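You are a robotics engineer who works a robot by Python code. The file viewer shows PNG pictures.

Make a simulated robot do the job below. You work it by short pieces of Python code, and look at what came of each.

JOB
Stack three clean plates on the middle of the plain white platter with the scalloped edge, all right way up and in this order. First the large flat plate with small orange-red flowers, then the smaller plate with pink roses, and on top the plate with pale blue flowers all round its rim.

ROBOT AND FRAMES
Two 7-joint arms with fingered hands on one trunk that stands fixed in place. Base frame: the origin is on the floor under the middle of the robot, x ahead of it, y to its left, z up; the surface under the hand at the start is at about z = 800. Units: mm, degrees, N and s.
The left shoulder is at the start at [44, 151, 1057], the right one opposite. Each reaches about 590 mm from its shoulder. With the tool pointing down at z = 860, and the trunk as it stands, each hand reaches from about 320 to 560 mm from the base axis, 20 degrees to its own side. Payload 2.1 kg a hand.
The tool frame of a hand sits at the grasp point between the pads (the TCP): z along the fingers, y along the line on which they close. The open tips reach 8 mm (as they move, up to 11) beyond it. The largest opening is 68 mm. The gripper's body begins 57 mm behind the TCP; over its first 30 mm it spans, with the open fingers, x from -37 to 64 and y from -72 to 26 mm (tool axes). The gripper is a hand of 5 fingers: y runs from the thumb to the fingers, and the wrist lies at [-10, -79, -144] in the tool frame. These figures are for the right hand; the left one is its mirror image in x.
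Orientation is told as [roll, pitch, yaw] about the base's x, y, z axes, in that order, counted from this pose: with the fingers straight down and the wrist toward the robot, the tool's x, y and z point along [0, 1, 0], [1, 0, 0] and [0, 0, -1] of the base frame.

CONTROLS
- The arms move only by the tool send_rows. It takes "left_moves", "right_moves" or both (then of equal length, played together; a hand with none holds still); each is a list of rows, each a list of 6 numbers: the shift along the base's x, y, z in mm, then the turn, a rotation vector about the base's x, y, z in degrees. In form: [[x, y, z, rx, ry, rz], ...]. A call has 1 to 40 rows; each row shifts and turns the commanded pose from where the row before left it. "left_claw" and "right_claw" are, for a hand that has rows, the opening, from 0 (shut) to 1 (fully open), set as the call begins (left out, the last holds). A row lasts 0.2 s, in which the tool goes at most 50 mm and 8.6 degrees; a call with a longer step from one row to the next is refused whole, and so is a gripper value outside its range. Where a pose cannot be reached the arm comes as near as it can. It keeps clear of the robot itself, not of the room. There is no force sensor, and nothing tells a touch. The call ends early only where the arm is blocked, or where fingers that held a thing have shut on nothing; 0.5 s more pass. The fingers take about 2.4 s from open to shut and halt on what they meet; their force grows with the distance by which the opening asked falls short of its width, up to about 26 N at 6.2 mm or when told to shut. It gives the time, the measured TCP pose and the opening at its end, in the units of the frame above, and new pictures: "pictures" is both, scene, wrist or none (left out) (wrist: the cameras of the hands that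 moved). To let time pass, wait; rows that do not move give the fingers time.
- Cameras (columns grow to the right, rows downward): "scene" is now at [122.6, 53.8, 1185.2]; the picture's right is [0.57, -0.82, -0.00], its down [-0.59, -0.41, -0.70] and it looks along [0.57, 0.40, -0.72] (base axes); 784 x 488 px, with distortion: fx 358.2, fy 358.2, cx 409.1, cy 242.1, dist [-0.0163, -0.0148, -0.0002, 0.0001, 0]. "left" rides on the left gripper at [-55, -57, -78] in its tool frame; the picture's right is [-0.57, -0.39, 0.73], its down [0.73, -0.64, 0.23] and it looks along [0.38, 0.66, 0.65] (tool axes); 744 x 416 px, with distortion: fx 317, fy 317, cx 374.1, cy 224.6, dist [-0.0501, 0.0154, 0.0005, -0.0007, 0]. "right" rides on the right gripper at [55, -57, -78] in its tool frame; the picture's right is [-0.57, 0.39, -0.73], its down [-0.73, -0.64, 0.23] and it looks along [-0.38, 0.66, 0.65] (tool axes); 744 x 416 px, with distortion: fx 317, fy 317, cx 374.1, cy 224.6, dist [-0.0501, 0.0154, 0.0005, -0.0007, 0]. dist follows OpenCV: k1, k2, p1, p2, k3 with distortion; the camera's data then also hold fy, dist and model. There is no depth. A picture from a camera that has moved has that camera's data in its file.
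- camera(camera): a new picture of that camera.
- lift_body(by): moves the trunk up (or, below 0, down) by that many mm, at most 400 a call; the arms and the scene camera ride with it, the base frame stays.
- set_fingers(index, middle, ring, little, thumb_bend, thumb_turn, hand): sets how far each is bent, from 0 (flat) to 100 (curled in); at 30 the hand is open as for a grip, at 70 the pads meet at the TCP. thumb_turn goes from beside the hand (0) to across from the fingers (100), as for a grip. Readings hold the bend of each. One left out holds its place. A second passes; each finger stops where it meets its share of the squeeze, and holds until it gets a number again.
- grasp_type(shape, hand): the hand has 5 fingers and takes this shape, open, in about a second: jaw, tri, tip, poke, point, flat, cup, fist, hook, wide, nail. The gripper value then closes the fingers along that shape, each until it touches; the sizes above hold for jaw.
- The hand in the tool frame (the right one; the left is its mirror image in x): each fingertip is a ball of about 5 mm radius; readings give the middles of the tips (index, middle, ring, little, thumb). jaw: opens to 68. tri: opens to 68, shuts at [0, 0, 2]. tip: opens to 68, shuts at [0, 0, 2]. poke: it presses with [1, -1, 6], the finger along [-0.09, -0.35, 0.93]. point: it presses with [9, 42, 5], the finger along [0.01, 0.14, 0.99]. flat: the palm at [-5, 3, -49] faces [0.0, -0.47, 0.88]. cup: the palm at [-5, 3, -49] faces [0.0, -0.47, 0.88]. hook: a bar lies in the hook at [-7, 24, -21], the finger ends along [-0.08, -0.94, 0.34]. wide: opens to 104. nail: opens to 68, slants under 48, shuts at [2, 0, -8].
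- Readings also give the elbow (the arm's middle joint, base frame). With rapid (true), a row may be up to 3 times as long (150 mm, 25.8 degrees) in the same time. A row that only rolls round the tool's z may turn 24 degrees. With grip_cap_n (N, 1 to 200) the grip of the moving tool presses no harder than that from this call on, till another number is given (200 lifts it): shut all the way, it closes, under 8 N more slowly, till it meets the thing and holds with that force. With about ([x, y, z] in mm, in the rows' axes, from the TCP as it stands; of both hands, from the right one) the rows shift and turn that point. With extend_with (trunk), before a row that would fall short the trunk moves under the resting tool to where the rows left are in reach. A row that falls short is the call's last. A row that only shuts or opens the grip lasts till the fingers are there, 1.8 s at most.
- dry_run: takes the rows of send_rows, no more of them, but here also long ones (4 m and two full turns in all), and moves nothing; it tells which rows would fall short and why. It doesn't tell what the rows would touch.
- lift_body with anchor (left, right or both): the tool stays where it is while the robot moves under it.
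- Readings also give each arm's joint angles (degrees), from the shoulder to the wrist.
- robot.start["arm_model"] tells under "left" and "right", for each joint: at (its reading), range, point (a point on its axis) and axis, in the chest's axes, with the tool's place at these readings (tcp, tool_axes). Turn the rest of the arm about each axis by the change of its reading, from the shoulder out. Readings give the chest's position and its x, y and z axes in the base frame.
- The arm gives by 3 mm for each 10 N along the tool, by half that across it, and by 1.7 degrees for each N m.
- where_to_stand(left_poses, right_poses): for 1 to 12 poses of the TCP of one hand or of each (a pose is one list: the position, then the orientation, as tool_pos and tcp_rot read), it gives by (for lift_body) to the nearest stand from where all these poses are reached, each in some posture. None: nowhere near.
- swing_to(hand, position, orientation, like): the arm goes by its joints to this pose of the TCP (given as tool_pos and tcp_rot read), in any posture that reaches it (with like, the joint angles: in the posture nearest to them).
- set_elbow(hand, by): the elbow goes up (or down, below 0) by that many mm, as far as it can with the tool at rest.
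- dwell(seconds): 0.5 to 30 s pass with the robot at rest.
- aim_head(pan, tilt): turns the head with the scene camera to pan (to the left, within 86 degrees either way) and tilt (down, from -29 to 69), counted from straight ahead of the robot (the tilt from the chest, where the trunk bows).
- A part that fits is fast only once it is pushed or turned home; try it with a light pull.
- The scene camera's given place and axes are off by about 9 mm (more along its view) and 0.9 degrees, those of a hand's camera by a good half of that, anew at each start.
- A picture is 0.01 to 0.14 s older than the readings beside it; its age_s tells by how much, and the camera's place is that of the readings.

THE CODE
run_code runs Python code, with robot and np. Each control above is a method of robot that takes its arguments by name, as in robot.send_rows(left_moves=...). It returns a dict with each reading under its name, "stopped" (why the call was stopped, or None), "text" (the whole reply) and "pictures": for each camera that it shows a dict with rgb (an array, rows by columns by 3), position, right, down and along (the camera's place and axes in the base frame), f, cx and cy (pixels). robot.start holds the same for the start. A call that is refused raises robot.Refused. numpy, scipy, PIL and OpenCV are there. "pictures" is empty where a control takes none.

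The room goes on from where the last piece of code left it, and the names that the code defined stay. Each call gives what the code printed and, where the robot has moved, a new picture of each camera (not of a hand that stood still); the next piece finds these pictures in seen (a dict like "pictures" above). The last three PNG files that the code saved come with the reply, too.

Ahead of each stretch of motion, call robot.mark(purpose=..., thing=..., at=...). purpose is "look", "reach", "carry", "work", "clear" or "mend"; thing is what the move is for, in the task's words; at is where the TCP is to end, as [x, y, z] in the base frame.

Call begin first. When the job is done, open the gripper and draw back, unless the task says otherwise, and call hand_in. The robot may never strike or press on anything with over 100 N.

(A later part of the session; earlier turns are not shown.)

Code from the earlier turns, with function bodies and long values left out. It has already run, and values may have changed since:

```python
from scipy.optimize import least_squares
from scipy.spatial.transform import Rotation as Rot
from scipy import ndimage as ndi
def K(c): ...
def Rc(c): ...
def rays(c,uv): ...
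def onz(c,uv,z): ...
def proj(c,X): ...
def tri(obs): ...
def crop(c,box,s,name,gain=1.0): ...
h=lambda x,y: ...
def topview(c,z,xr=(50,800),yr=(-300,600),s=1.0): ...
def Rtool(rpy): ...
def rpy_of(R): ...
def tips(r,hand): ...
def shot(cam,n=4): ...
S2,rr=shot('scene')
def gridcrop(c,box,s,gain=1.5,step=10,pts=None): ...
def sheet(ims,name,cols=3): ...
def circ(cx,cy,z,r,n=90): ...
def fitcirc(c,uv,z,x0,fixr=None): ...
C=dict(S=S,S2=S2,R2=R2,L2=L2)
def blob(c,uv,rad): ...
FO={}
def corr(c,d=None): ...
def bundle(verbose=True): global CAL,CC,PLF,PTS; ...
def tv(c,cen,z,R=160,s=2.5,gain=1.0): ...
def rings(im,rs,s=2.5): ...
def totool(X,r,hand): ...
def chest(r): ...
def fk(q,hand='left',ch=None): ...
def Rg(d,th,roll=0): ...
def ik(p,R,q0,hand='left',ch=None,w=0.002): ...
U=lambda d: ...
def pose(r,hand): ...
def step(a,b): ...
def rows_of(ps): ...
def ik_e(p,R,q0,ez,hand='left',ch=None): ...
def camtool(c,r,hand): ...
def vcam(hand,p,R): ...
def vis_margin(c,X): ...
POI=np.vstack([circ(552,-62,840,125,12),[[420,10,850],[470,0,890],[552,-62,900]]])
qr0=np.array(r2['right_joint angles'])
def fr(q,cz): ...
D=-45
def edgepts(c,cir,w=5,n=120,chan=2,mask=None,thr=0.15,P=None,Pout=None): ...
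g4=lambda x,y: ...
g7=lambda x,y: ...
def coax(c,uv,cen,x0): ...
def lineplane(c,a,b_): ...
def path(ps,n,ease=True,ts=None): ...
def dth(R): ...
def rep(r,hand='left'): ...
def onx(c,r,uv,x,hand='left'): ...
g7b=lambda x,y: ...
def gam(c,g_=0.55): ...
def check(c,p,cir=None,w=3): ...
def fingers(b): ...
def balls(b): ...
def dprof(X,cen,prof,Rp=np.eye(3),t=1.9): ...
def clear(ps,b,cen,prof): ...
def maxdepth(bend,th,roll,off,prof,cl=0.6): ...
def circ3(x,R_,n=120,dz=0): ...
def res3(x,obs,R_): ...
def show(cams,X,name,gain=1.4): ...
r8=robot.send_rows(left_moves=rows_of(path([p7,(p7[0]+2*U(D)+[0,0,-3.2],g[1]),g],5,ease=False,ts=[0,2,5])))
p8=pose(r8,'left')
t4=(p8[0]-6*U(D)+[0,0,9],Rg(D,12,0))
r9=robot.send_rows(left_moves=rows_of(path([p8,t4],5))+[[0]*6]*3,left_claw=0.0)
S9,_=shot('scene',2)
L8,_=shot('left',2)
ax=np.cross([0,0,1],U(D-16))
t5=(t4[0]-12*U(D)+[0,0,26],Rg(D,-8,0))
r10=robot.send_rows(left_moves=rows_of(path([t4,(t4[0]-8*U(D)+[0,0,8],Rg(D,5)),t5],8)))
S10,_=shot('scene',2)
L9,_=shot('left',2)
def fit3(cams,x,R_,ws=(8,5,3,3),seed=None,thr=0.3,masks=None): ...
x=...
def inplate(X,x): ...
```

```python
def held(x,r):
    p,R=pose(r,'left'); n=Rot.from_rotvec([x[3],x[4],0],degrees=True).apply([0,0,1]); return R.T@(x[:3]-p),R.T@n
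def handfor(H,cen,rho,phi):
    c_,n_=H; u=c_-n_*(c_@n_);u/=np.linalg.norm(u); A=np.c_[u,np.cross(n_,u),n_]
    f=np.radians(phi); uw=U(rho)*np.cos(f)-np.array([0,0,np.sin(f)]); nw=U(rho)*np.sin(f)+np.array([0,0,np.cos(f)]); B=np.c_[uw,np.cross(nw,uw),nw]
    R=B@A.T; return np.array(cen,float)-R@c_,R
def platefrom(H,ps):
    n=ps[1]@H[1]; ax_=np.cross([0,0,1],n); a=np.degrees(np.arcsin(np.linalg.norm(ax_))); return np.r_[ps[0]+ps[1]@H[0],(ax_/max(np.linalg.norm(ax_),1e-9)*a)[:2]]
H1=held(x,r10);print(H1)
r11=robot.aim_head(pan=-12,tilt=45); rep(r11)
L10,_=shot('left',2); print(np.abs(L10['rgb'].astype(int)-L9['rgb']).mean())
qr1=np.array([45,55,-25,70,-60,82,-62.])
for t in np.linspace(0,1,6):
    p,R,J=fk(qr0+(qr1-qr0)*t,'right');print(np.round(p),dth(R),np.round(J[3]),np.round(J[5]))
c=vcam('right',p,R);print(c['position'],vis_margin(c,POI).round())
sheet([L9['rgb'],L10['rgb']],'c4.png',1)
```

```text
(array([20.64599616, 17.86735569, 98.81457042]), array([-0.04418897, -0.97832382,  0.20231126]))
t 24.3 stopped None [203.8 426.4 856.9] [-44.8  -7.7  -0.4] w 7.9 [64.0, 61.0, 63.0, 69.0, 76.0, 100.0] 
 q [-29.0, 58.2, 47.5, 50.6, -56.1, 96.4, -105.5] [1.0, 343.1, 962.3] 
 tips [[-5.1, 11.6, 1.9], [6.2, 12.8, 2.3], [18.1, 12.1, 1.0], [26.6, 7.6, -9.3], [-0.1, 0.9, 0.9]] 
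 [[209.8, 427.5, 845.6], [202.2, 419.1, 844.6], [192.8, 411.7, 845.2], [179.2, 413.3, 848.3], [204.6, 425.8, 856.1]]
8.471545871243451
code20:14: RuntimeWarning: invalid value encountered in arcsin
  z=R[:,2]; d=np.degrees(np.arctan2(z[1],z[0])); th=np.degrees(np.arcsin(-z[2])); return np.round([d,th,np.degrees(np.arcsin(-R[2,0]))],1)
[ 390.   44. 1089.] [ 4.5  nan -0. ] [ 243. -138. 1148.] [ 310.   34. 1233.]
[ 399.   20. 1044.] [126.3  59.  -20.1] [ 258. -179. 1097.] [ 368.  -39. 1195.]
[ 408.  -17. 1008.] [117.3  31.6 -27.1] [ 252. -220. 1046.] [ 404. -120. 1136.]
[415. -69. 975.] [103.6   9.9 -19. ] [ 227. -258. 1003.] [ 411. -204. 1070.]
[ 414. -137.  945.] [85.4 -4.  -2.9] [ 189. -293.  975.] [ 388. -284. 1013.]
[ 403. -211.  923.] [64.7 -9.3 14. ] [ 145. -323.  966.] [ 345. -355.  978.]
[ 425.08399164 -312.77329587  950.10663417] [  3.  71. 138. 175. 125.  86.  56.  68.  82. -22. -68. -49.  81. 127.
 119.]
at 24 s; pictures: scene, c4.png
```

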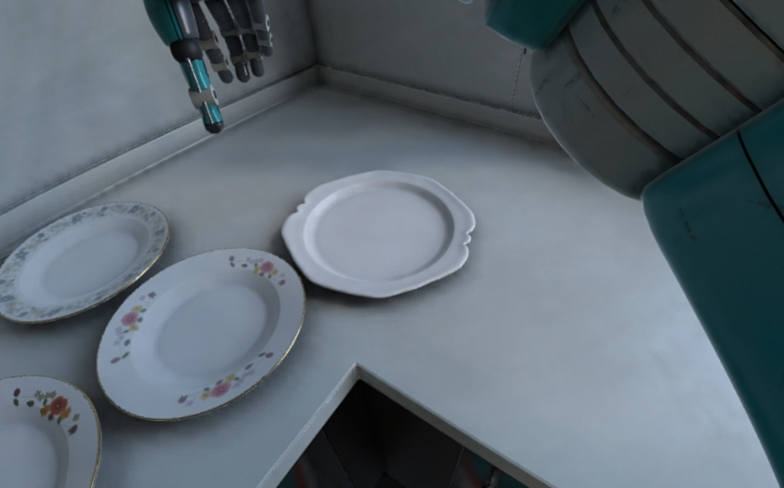

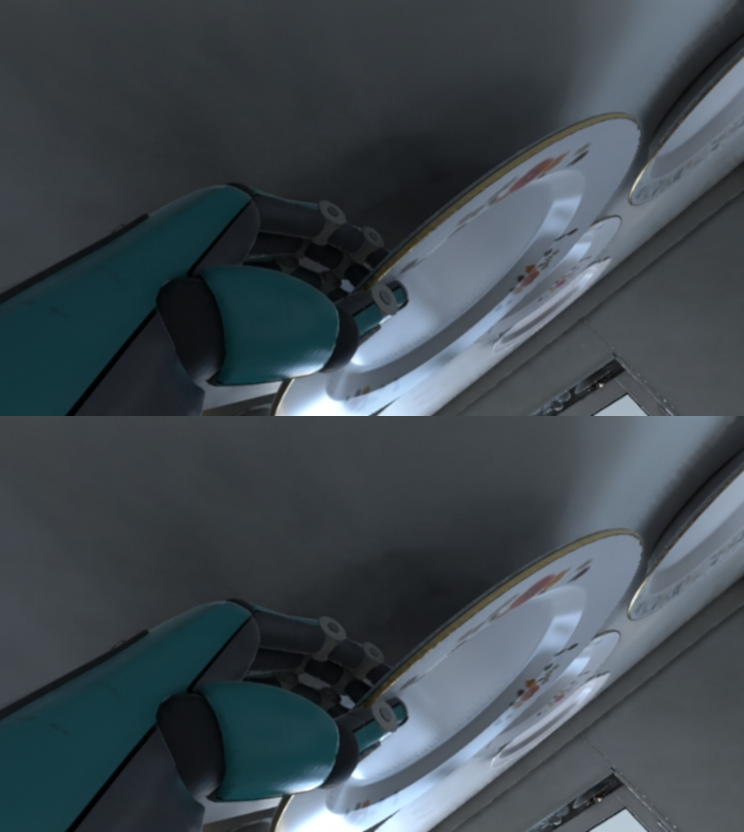

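```python
S11,_=shot('scene',3)
def contour(c,z,cen,r0,r1,sign=-1,step_=3):
    g_=ndi.gaussian_filter(c['rgb'].astype(float).mean(2),0.6);rs=np.arange(r0,r1,.25);out=[]
    for a in np.arange(0,360,step_):
        P=np.array([cen[0],cen[1],z])+rs[:,None]*U(a);uv=proj(c,P)
        pr=ndi.map_coordinates(g_,[uv[:,1],uv[:,0]],order=1,cval=np.nan);d=sign*ndi.gaussian_filter1d(pr,3,order=1)
        out.append(np.nan if np.isnan(d).any() else rs[np.argmax(d)])
    return np.array(out)
an=np.radians(np.arange(0,360,3))
for z in (818,821,824):
    for nm,c in (('S2',CC['S2']),('S11',corr(S11)),('S',CC['S']),('R2',CC['R2'])):
        cen=np.array([553,-62.])
        for it in range(3):
            rr_=contour(c,z,cen,124,156);d=(rr_-np.roll(rr_,60))/2;ok=~np.isnan(d)
            s=least_squares(lambda v:(d-v[0]*np.cos(an)-v[1]*np.sin(an))[ok],[0,0],loss='cauchy',f_scale=1);cen=cen+s.x
        print(z,nm,np.round(cen,1),round(np.nanmedian(rr_),1),round(np.median(np.abs(s.fun)),2))
print(dict(zip(range(0,360,3),contour(CC['S2'],821,[555,-63],120,156))))
qr1=np.array([34,50,3,75,-80,91,-51.])
pr0=pose(r11,'right');f0=fk(qr0,'right')
def orth(R): u,_,vt=np.linalg.svd(R);return u@vt
rway=[pr0]+[(fk(qr0+(qr1-qr0)*t,'right')[0],orth(fk(qr0+(qr1-qr0)*t,'right')[1])) for t in (.25,.5,.75,1)]
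print([np.round(step(a,b)) for a,b in zip(rway[:-1],rway[1:])],dth(rway[-1][1]))
print(robot.dry_run(right_moves=rows_of([rway[0],rway[-1]]))['text'][:300])
print(robot.dry_run(right_moves=rows_of(rway))['text'][:300])
```

```text
818 S2 [558.3 -64. ] 138.9 0.25
818 S11 [555.3 -62.8] 138.0 0.14
818 S [559.  -65.5] 139.2 0.09
818 R2 [557.2 -62.7] 137.5 0.37
821 S2 [555.  -63.4] 137.8 0.25
821 S11 [551.9 -62.4] 136.8 0.24
821 S [555.5 -64.3] 138.2 0.12
821 R2 [555.3 -61.3] 136.4 0.37
824 S2 [551.7 -62.9] 136.5 0.25
824 S11 [548.6 -62.1] 135.8 0.15
824 S [551.9 -63.3] 137.0 0.12
824 R2 [553.5 -59.9] 135.1 0.37
{0: np.float64(136.25), 3: np.float64(136.5), 6: np.float64(134.75), 9: np.float64(135.25), 12: np.float64(136.25), 15: np.float64(135.25), 18: np.float64(134.5), 21: np.float64(136.0), 24: np.float64(136.5), 27: np.float64(137.75), 30: np.float64(139.25), 33: np.float64(141.25), 36: np.float64(142.25), 39: np.float64(142.5), 42: np.float64(142.75), 45: np.float64(142.5), 48: np.float64(142.0), 51: np.float64(139.75), 54: np.float64(136.0), 57: np.float64(132.75), 60: np.float64(137.5), 63: np.float64(137.0), 66: np.float64(133.5), 69: np.float64(138.0), 72: np.float64(140.75), 75: np.float64(142.5), 78: np.float64(143.5), 81: np.float64(144.5), 84: np.float64(144.5), 87: np.float64(144.25), 90: np.float64(142.25), 93: np.float64(140.0), 96: np.float64(138.5), 99: np.float64(137.25), 102: np.float64(135.75), 105: np.float64(135.5), 108: np.float64(135.75), 111: np.float64(135.5), 114: np.float64(135.5), 117: np.float64(135.5), 120: np.float64(136.0), 123: np.float64(137.0), 126: np.float64(138.0), 129: np.float64(139.25), 132: np.float64(139.75), 135: np.float64(139.25), 138: np.float64(138.0), 141: np.float64(137.5), 144: np.float64(136.75), 147: np.float64(136.5),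 150: np.float64(135.75), 153: np.float64(136.0), 156: np.float64(135.75), 159: np.float64(136.25), 162: np.float64(137.0), 165: np.float64(138.25), 168: np.float64(138.75), 171: np.float64(139.25), 174: np.float64(138.75), 177: np.float64(138.0), 180: np.float64(137.0), 183: np.float64(136.0), 186: np.float64(135.75), 189: np.float64(135.75), 192: np.float64(135.75), 195: np.float64(135.5), 198: np.float64(135.25), 201: np.float64(136.0), 204: np.float64(137.25), 207: np.float64(138.25), 210: np.float64(140.0), 213: np.float64(141.0), 216: np.float64(142.75), 219: np.float64(143.75), 222: np.float64(143.75), 225: np.float64(143.5), 228: np.float64(143.0), 231: np.float64(141.0), 234: np.float64(138.0), 237: np.float64(133.0), 240: np.float64(137.0), 243: np.float64(137.25), 246: np.float64(132.75), 249: np.float64(136.75), 252: np.float64(140.75), 255: np.float64(143.25), 258: np.float64(144.0), 261: np.float64(144.5), 264: np.float64(144.5), 267: np.float64(143.75), 270: np.float64(142.25), 273: np.float64(140.75), 276: np.float64(140.0), 279: np.float64(138.25), 282: np.float64(137.25), 285: np.float64(136.25), 288: np.float64(136.5), 291: np.float64(136.75), 294: np.float64(137.0), 297: np.float64(136.75), 300: np.float64(136.75), 303: np.float64(138.5), 306: np.float64(139.25), 309: np.float64(140.0), 312: np.float64(140.0), 315: np.float64(140.25), 318: np.float64(139.25), 321: np.float64(138.25), 324: np.float64(136.75), 327: np.float64(137.0), 330: np.float64(137.5), 333: np.float64(137.25), 336: np.float64(137.5), 339: np.float64(136.75), 342: np.float64(136.5), 345: np.float64(137.5), 348: np.float64(138.75), 351: np.float64(138.0), 354: np.float64(139.75), 357: np.float64(136.75)}
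[array([  9., -31., -44.,  32.,  25., -17.]), array([ 18., -66., -42.,  25.,  24., -24.]), array([  2., -98., -46.,  17.,  22., -26.]), array([ -28., -108.,  -31.,   11.,   18.,  -25.])] [54.4 -3.8 13.8]
every row is in reach
right fingertips at the last pose, as now bent (base frame): [[392.0, -252.0, 887.0], [384.0, -245.0, 889.0], [373.0, -241.0, 891.0], [359.0, -246.0, 895.0], [401.0, -265.0, 963.0]]
every row is in reach
right fingertips at the last pose, as now bent (base frame): [[392.0, -252.0, 887.0], [384.0, -245.0, 889.0], [373.0, -241.0, 891.0], [359.0, -246.0, 895.0], [401.0, -265.0, 963.0]]
at 24 s; pictures: scene
```

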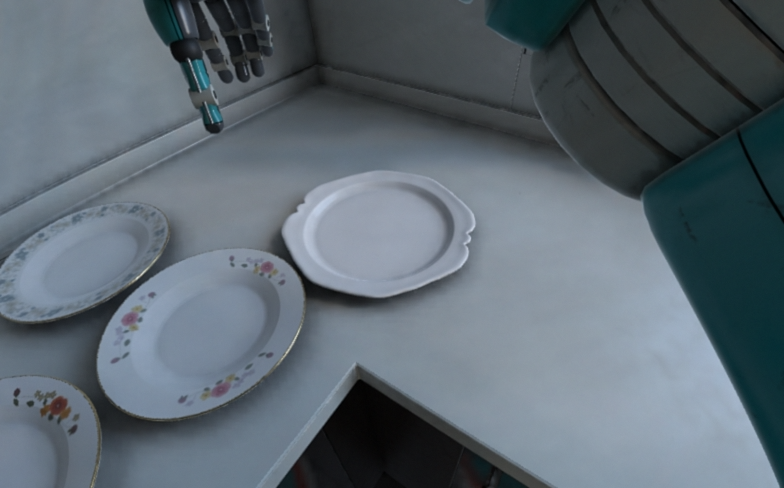

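```python
PLAT=np.array([555,-63,0.]);RHO=-25
pl0=pose(r11,'left')
hov=handfor(H1,PLAT+[0,0,874],RHO,6)
lway=[pl0,handfor(H1,[300,310,886],-56,3),handfor(H1,[432,158,892],-47,3),handfor(H1,[530,-10,888],-30,4),hov]
lp=path(lway,24)
rp=path(rway,24); rq=path([rway[0],rway[-1]],24); rp=[(a[0],b[1]) for a,b in zip(rp,rq)]
lr,rr_=rows_of(lp),rows_of(rp)
print(np.linalg.norm(np.array(lr)[:,:3],axis=1).round(),np.linalg.norm(np.array(rr_)[:,3:],axis=1).max(),hov[0],dth(hov[1]))
o=robot.dry_run(left_moves=lr,right_moves=rr_);print(o['text'][:200])
if o['text'].startswith('every'):
    robot.mark(purpose="carry",thing="large flat plate with orange-red flowers",at=[463,-20,845])
    r12=robot.send_rows(left_moves=lr,right_moves=rr_);rep(r12);rep(r12,'right')
```

```text
[10. 14. 17. 17. 19. 22. 25. 27. 29. 30. 30. 29. 29. 29. 29. 28. 27. 25.
 23. 21. 19. 16. 13. 10.] 8.407713958026878 [462.45642469 -19.84622212 883.12452785] [-14.   -5.8   3.7]
left hand would fall short: row 18, 19, 20, 21, 22, 23, 24 (row 18: joint 5 at its end (1 is at the shoulder); short by 8.0 mm and 1.0 degrees; another posture of the arm reaches the last pose; with e
at 24 s; pictures: scene
```

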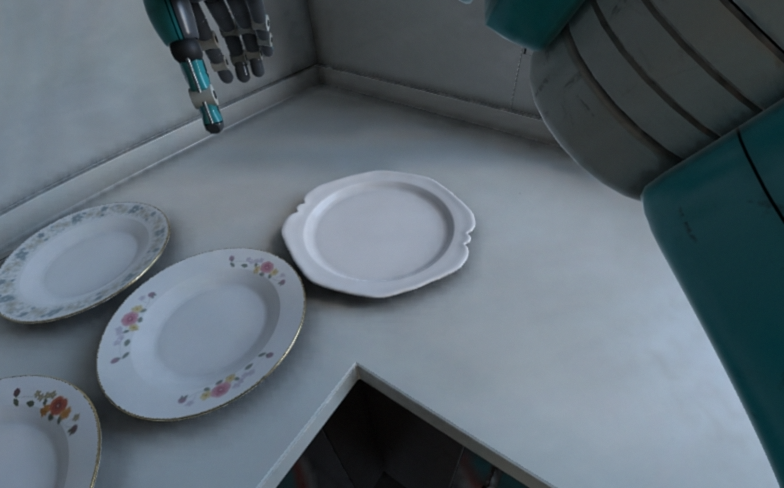

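```python
print(o['text'])
for RHO in (-25,-30,-35,-40,-45):
  for mid in ((-47,432,158),(-57,450,160),(-65,455,160)):
    hov=handfor(H1,PLAT+[0,0,874],RHO,6)
    lway=[pl0,handfor(H1,[305,310,886],-57,3),handfor(H1,[mid[1],mid[2],892],mid[0],3),handfor(H1,[538,-10,888],0.7*RHO+0.3*mid[0],4),hov]
    lp=path(lway,24);d_=dth(hov[1])[0]
    ex=[(hov[0]-[0,0,22],Rg(d_,-3,3)),(hov[0]-[0,0,45],Rg(d_,40,3)),(hov[0]-[0,0,45]-40*U(RHO),Rg(d_,50,3))]
    print(RHO,mid,robot.dry_run(left_moves=rows_of(lp+ex))['text'][:130].split('\n')[0])
```

```text
left hand would fall short: row 18, 19, 20, 21, 22, 23, 24 (row 18: joint 5 at its end (1 is at the shoulder); short by 8.0 mm and 1.0 degrees; another posture of the arm reaches the last pose; with extend_with the robot looks for a place from which the rows are in reach)
left fingertips at the last pose, as now bent (base frame): [[464.0, -14.0, 874.0], [462.0, -26.0, 871.0], [457.0, -36.0, 872.0], [446.0, -43.0, 873.0], [460.0, -19.0, 883.0]]
right fingertips at the last pose, as now bent (base frame): [[392.0, -252.0, 887.0], [384.0, -245.0, 889.0], [373.0, -241.0, 891.0], [359.0, -246.0, 895.0], [401.0, -265.0, 962.0]]
-25 (-47, 432, 158) left hand would fall short: row 19, 20, 21, 22, 23, 24, 25, 26 (row 19: joint 5 at its end (1 is at the shoulder); short by 17.0 m
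-25 (-57, 450, 160) left hand would fall short: row 20, 21, 22, 23, 24, 25, 26 (row 20: joint 5 at its end (1 is at the shoulder); short by 19.0 mm an
-25 (-65, 455, 160) left hand would fall short: row 20, 21, 22, 23, 24, 25, 26 (row 20: joint 5 at its end (1 is at the shoulder); short by 9.0 mm and
-30 (-47, 432, 158) left hand would fall short: row 20, 21, 22, 23, 24, 25 (row 20: joint 5 at its end (1 is at the shoulder); short by 14.0 mm and 1.
-30 (-57, 450, 160) left hand would fall short: row 21, 22, 23, 24, 25 (row 21: joint 5 at its end (1 is at the shoulder); short by 16.0 mm and 2.0 de
-30 (-65, 455, 160) left hand would fall short: row 22, 23, 24, 25 (row 22: joint 5 at its end (1 is at the shoulder); short by 18.0 mm and 3.0 degree
-35 (-47, 432, 158) left hand would fall short: row 22, 23, 24, 25 (row 22: joint 5 at its end (1 is at the shoulder); short by 12.0 mm and 1.0 degree
-35 (-57, 450, 160) left hand would fall short: row 23, 24, 25 (row 23: joint 5 at its end (1 is at the shoulder); short by 14.0 mm and 1.0 degrees; a
-35 (-65, 455, 160) left hand would fall short: row 23, 24, 25 (row 23: joint 5 at its end (1 is at the shoulder); short by 10.0 mm and 1.0 degrees; a
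-40 (-47, 432, 158) every row is in reach
-40 (-57, 450, 160) every row is in reach
-40 (-65, 455, 160) every row is in reach
-45 (-47, 432, 158) every row is in reach
-45 (-57, 450, 160) every row is in reach
-45 (-65, 455, 160) every row is in reach
at 24 s; pictures: scene
```

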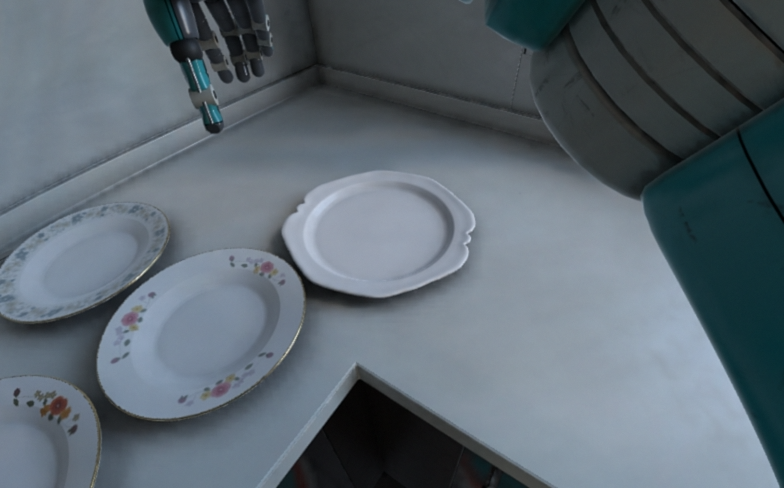

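```python
for RHO in (-36,-42):
    hov=handfor(H1,PLAT+[0,0,874],RHO,6)
    q=np.array([80,14,-90,70,-125,53,40.])
    for ez in (1020,990,960,930,915,905):
        q,e,mg=ik_e(*hov,q,ez,ch=chest(r11));print(RHO,ez,np.round(q),round(e,1),np.round(fk(q)[2][3]),np.round(fk(q)[2][5]))
m=handfor(H1,[450,160,892],-57,3);q=np.array([48,70,-56,84,-72,56,-62.])
for ez in (1020,990,960,930,900,880):
    q,e,mg=ik_e(*m,q,ez,ch=chest(r11));print('mid',ez,np.round(q),round(e,1),np.round(fk(q)[2][3]),np.round(fk(q)[2][5]))
```

```text
-36 1020 [  83.   25. -101.   94. -164.   48.   77.] 1.2 [ 245.  222. 1005.] [329.  46. 948.]
-36 990 [  81.   26.  -98.   94. -164.   48.   74.] 1.2 [243. 223. 999.] [329.  47. 948.]
-36 960 [  79.   26.  -95.   94. -164.   49.   72.] 1.2 [241. 224. 993.] [329.  47. 948.]
-36 930 [  77.   26.  -92.   94. -164.   49.   69.] 1.3 [239. 224. 988.] [329.  47. 948.]
-36 915 [  76.   26.  -91.   94. -164.   50.   68.] 1.4 [238. 225. 985.] [329.  47. 948.]
-36 905 [  76.   26.  -91.   94. -164.   50.   68.] 1.4 [238. 225. 984.] [329.  47. 948.]
-42 1020 [  88.   28. -107.   92. -163.   36.   78.] 0.0 [ 245.  232. 1020.] [341.  70. 946.]
-42 990 [  77.   30.  -92.   92. -160.   39.   62.] 0.0 [235. 237. 990.] [341.  70. 946.]
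-42 960 [  66.   29.  -77.   92. -158.   43.   47.] 0.0 [223. 234. 960.] [341.  70. 946.]
-42 930 [  55.   25.  -61.   92. -158.   48.   32.] 0.0 [209. 223. 930.] [341.  70. 946.]
-42 915 [  50.   21.  -52.   92. -158.   50.   24.] 0.0 [200. 213. 915.] [341.  70. 946.]
-42 905 [  46.   19.  -47.   92. -159.   52.   19.] 0.0 [194. 203. 905.] [341.  70. 946.]
mid 1020 [ 40.  81. -54.  95. -34.  30. -81.] 0.0 [  86.  364. 1020.] [276. 346. 952.]
mid 990 [ 14.  73. -19.  95. -54.  37. -68.] 0.0 [ 77. 358. 990.] [276. 346. 952.]
mid 960 [  9.  64.  -5.  95. -68.  46. -61.] 0.0 [ 73. 347. 960.] [276. 346. 952.]
mid 930 [  9.  54.   6.  95. -80.  57. -57.] 0.0 [ 75. 329. 930.] [276. 346. 952.]
mid 900 [ 12.  41.  16.  95. -92.  70. -56.] 0.0 [ 85. 301. 900.] [276. 346. 952.]
mid 880 [  18.   30.   25.   95. -103.   83.  -58.] 0.0 [102. 269. 880.] [276. 346. 952.]
at 24 s; pictures: none, as the robot has not moved
```

```python
RHO=-46
hov=handfor(H1,PLAT+[0,0,876],RHO,8)
lway=[pl0,handfor(H1,[300,315,886],-57,3),handfor(H1,[448,160,894],-56,3),handfor(H1,[538,-10,890],-49,5),hov]
lr=rows_of(path(lway,24))
print(hov[0],dth(hov[1]))
o=robot.dry_run(left_moves=lr,right_moves=rr_);print(o['text'][:200])
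if o['text'].startswith('every'):
    robot.mark(purpose="carry",thing="large flat plate with orange-red flowers",at=[484,10,845])
    r12=robot.send_rows(left_moves=lr,right_moves=rr_);rep(r12);rep(r12,'right')
```

```text
[484.33247821  10.17836101 888.6825758 ] [-35.1  -3.8   4.1]
every row is in reach
left fingertips at the last pose, as now bent (base frame): [[487.0, 14.0, 879.0], [481.0, 5.0, 876.0], [473.0, -3.0, 877.0], [460.0, -6.0, 879.0], [482.0, 11.0, 889.0]]
right fi
t 29.6 stopped None [482.9   8.4 887.8] [-35.1  -3.8   4.3] w 8.3 [65.0, 61.0, 63.0, 69.0, 75.0, 100.0] 
 q [45.2, 18.2, -40.4, 93.3, -151.4, 55.1, 6.9] [192.1, 203.7, 903.5] 
 tips [[-4.8, 9.5, 2.2], [5.7, 12.8, 2.2], [18.1, 12.1, 1.0], [26.6, 7.6, -9.3], [-1.4, 0.7, -0.4]] 
 [[488.3, 11.3, 878.8], [482.7, 2.8, 874.8], [474.6, -6.7, 874.5], [460.9, -7.8, 877.6], [483.4, 9.8, 887.2]]
t 29.6 stopped None [ 396.4 -258.4  921.6] [54.6 -3.8 14. ] w 67.9 [30.0, 30.0, 30.0, 30.0, 30.0, 97.0] 
 q [47.0, 72.5, -41.0, 76.7, -46.9, 68.7, -62.2] [113.4, -354.4, 1008.0] 
 tips [[4.0, 38.3, 2.3], [-6.6, 38.9, 3.2], [-17.6, 38.7, 0.5], [-27.8, 37.3, -13.0], [-0.2, -38.9, 1.0]] 
 [[394.8, -251.4, 883.7], [386.7, -244.7, 885.7], [376.4, -240.9, 888.4], [360.6, -246.6, 891.4], [403.1, -264.9, 959.4]]
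at 30 s; pictures: scene, right, left
```

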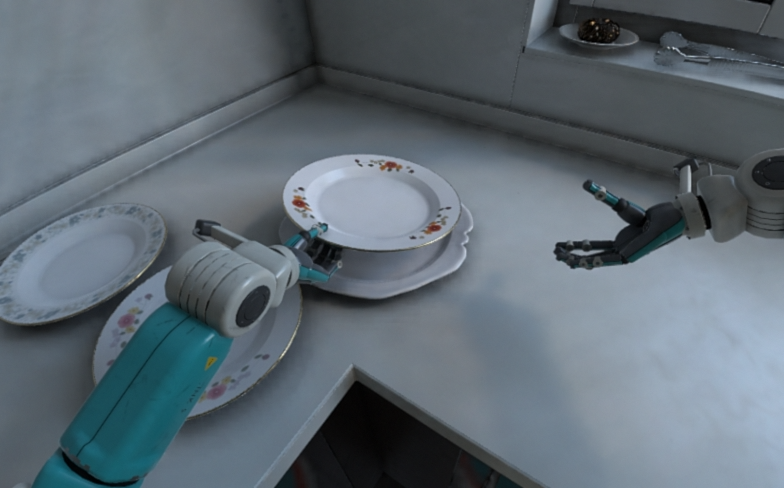

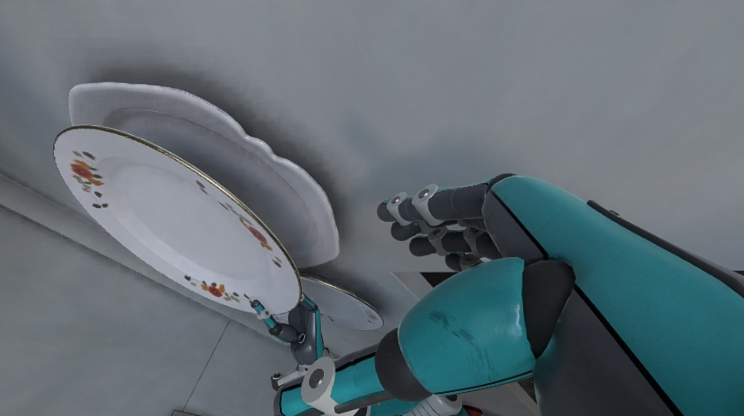

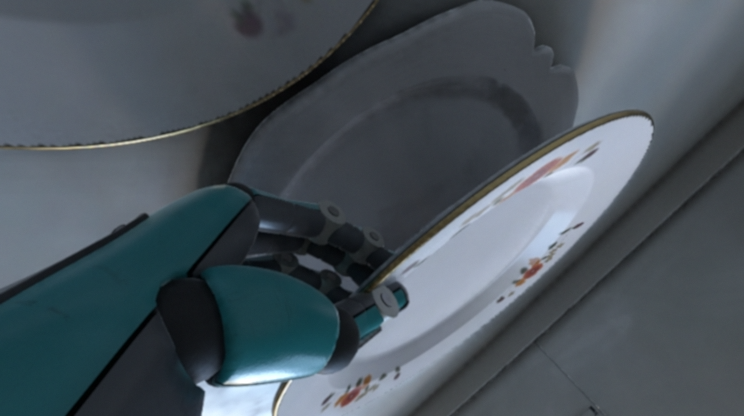

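```python
S12,_=shot('scene',2);R3,_=shot('right',2);L11,_=shot('left',2)
cs=[corr(S12),corr(R3),corr(L11)]
x0=platefrom(H1,pose(r12,'left'));print(x0)
x=fit3(cs,x0,121.5,ws=(4,3),seed=[[(283,195),(365,154),(461,205),(380,250),(310,230),(430,170)],[(55,150),(85,126),(200,174),(301,290),(270,314),(130,245)],[(635,115),(652,135),(500,179),(420,245)]])
for c in cs[:2]: fit3([c],x,121.4,ws=(3,3))
ro=contour(CC['S2'],821,[555,-63.4],120,156);ro=(ro+np.roll(ro,60))/2
ROUT=ro*136.9/np.median(ro)
def platpts(v,dr=0,n=120):
    a=np.linspace(0,360,n,endpoint=False);r_=np.interp(a,np.arange(0,360,3),ROUT,period=360)*v[3]+dr;a=np.radians(a+v[4])
    return np.c_[v[0]+r_*np.cos(a),v[1]+r_*np.sin(a),np.full(n,v[2])]
def fitplat(cams,v,free=(0,1,2,3,4)):
    v=np.array(v,float);free=list(free)
    for w in (6,4,3):
        obs=[(c,edgepts(c,None,w=w,thr=0.25,P=platpts(v),Pout=platpts(v,1))) for c in cams]
        def f(d):
            vv=v.copy();vv[free]+=d*np.array([1,1,1,.01,.5])[free];o=[]
            for c,uv in obs:
                if len(uv)==0: continue
                P=platpts(vv,0,720);q=(P-c['position'])@Rc(c).T;ok=(q[:,2]>0)&(np.hypot(q[:,0],q[:,1])/np.abs(q[:,2])<1.7)
                Q=proj(c,P);T=np.roll(Q,-1,0)-np.roll(Q,1,0);T/=np.linalg.norm(T,axis=1)[:,None];Q=Q[ok];T=T[ok]
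                i=np.argmin(((uv[:,None]-Q[None])**2).sum(2),1);dd=uv-Q[i];o.append(dd[:,0]*T[i,1]-dd[:,1]*T[i,0])
            return np.concatenate(o)
        s=least_squares(f,np.zeros(len(free)),loss='cauchy',f_scale=0.7,bounds=(-15,15));v[free]+=s.x*np.array([1,1,1,.01,.5])[free]
    print('platter',np.round(v,2),[len(o[1]) for o in obs],(np.abs(s.fun)<1).sum());return v
v=fitplat(cs+[CC['S2'],CC['R2'],CC['L2']],[555,-63,821,1,0])
for c in cs+[CC['S2'],CC['R2']]: fitplat([c],v,(0,1))
print(tri([(CC['S2'],h(747,391)),(CC['R2'],h(572,345)),(cs[2],np.array([548,46.]))]))
show(cs,np.vstack([circ3(x,121.5,60),platpts(v),circ(v[0],v[1],818,112,40),circ(v[0],v[1],807,96,40)]),'c5.png')
```

```text
[553.48741214 -64.82783916 874.95789336   5.9240888    5.5110238 ]
rim centre [553.7 -62.8 873.9] tilt 10.6 low side az -65 n [119, 84, 43] inl 198
rim centre [557.6 -62.2 871. ] tilt 9.8 low side az -64 n [120] inl 111
rim centre [555.3 -61.6 871.5] tilt 9.6 low side az -64 n [117] inl 117
platter [ 5.5639e+02 -6.3080e+01  8.1948e+02  1.0100e+00 -2.2000e-01] [72, 33, 40, 120, 111, 31] 302
platter [ 5.5457e+02 -6.2040e+01  8.1948e+02  1.0100e+00 -2.2000e-01] [71] 64
platter [ 5.5391e+02 -6.4650e+01  8.1948e+02  1.0100e+00 -2.2000e-01] [46] 41
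platter [ 5.5820e+02 -6.4190e+01  8.1948e+02  1.0100e+00 -2.2000e-01] [58] 31
platter [ 5.5680e+02 -6.3680e+01  8.1948e+02  1.0100e+00 -2.2000e-01] [120] 120
platter [ 5.5655e+02 -6.2410e+01  8.1948e+02  1.0100e+00 -2.2000e-01] [111] 101
(array([627.40071611,  57.63559351, 815.51470474]), [array([-0.2,  0.6]), array([ 0.4, -0.1]), array([0.9, 0.5])])
at 30 s; pictures: none, as the robot has not moved
```

View /workdir/runs/start0/c5.png

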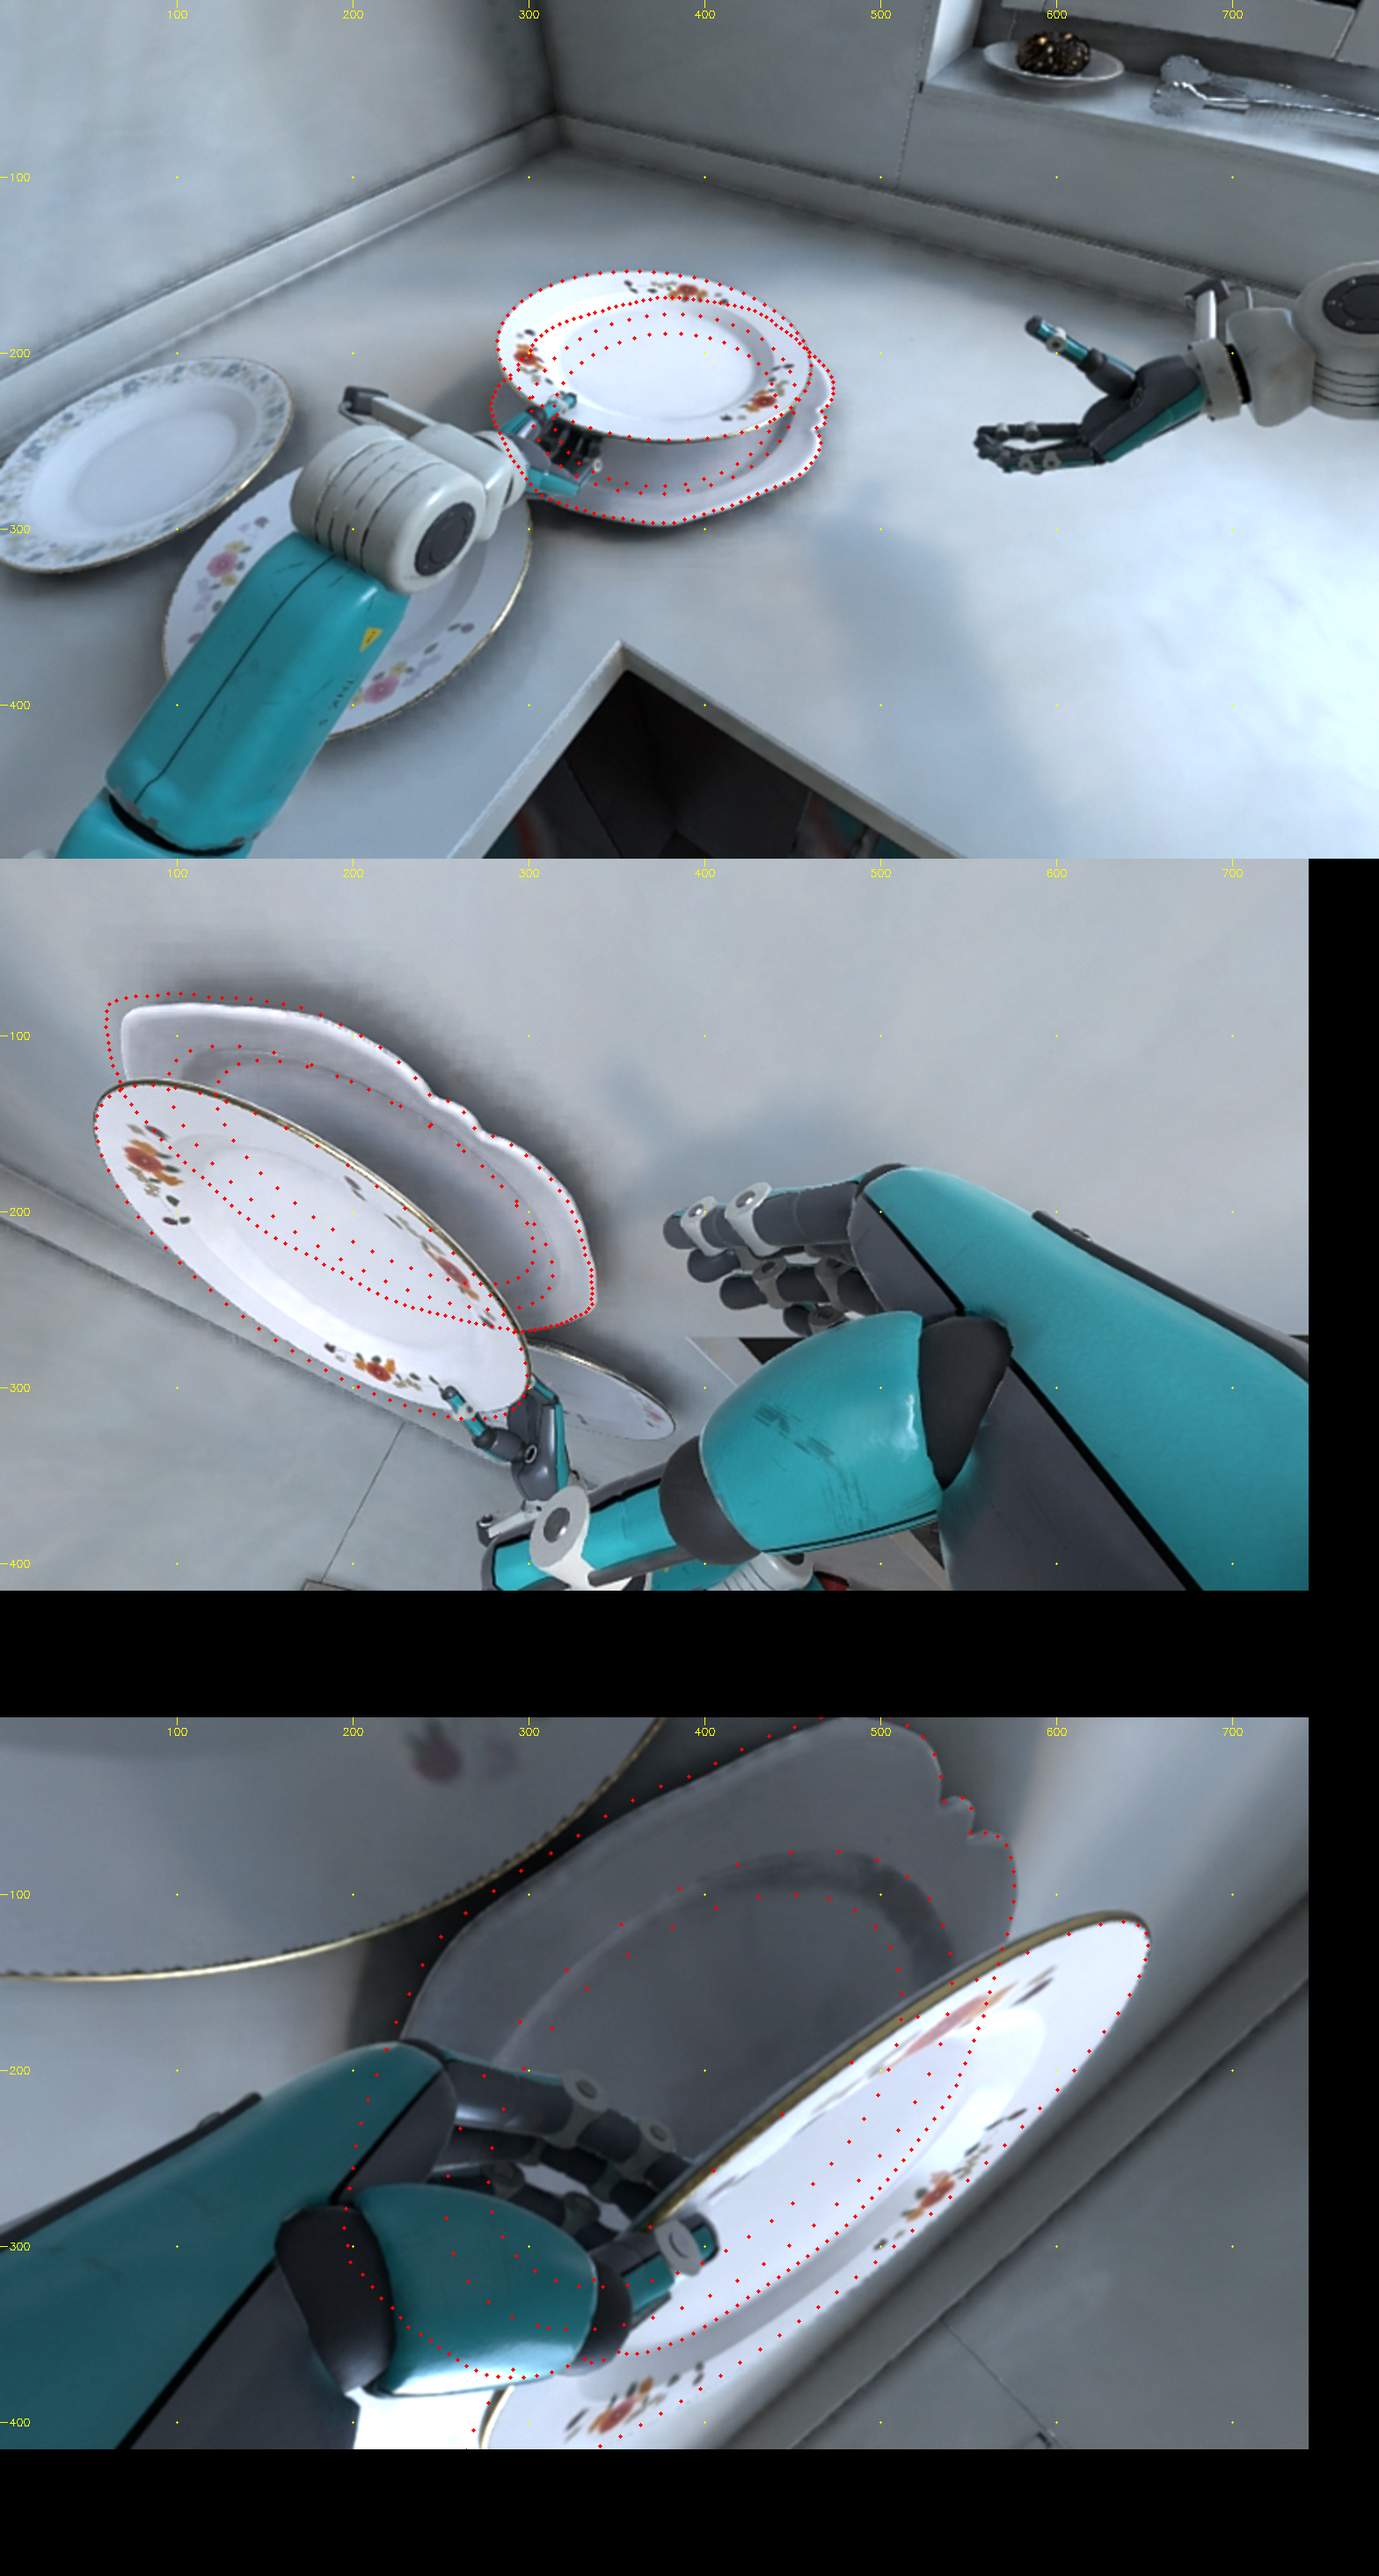

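```python
C['R3']=R3;C['S12']=S12;C['L11']=L11;C['S11']=S11
C.pop('L4')
for f in FO: FO[f].pop('L4',None)
sheet([gridcrop(R3,(370,255,450,305),8,1.5),gridcrop(S12,(315,345,395,395),8,1.3),gridcrop(R3,(220,120,300,170),8,1.5),gridcrop(S12,(430,210,510,260),8,1.3),gridcrop(L11,(505,25,585,75),8,2),gridcrop(S2,(500,225,580,275),8,1.3),gridcrop(R3,(55,145,135,215),8,1.2),gridcrop(R3,(180,255,260,320),8,1.2),gridcrop(S12,(280,150,440,230),4,1.1),gridcrop(L11,(480,140,640,310),4,1.1)],'c6.png',3)
```

```text
at 30 s; pictures: none, as the robot has not moved
```

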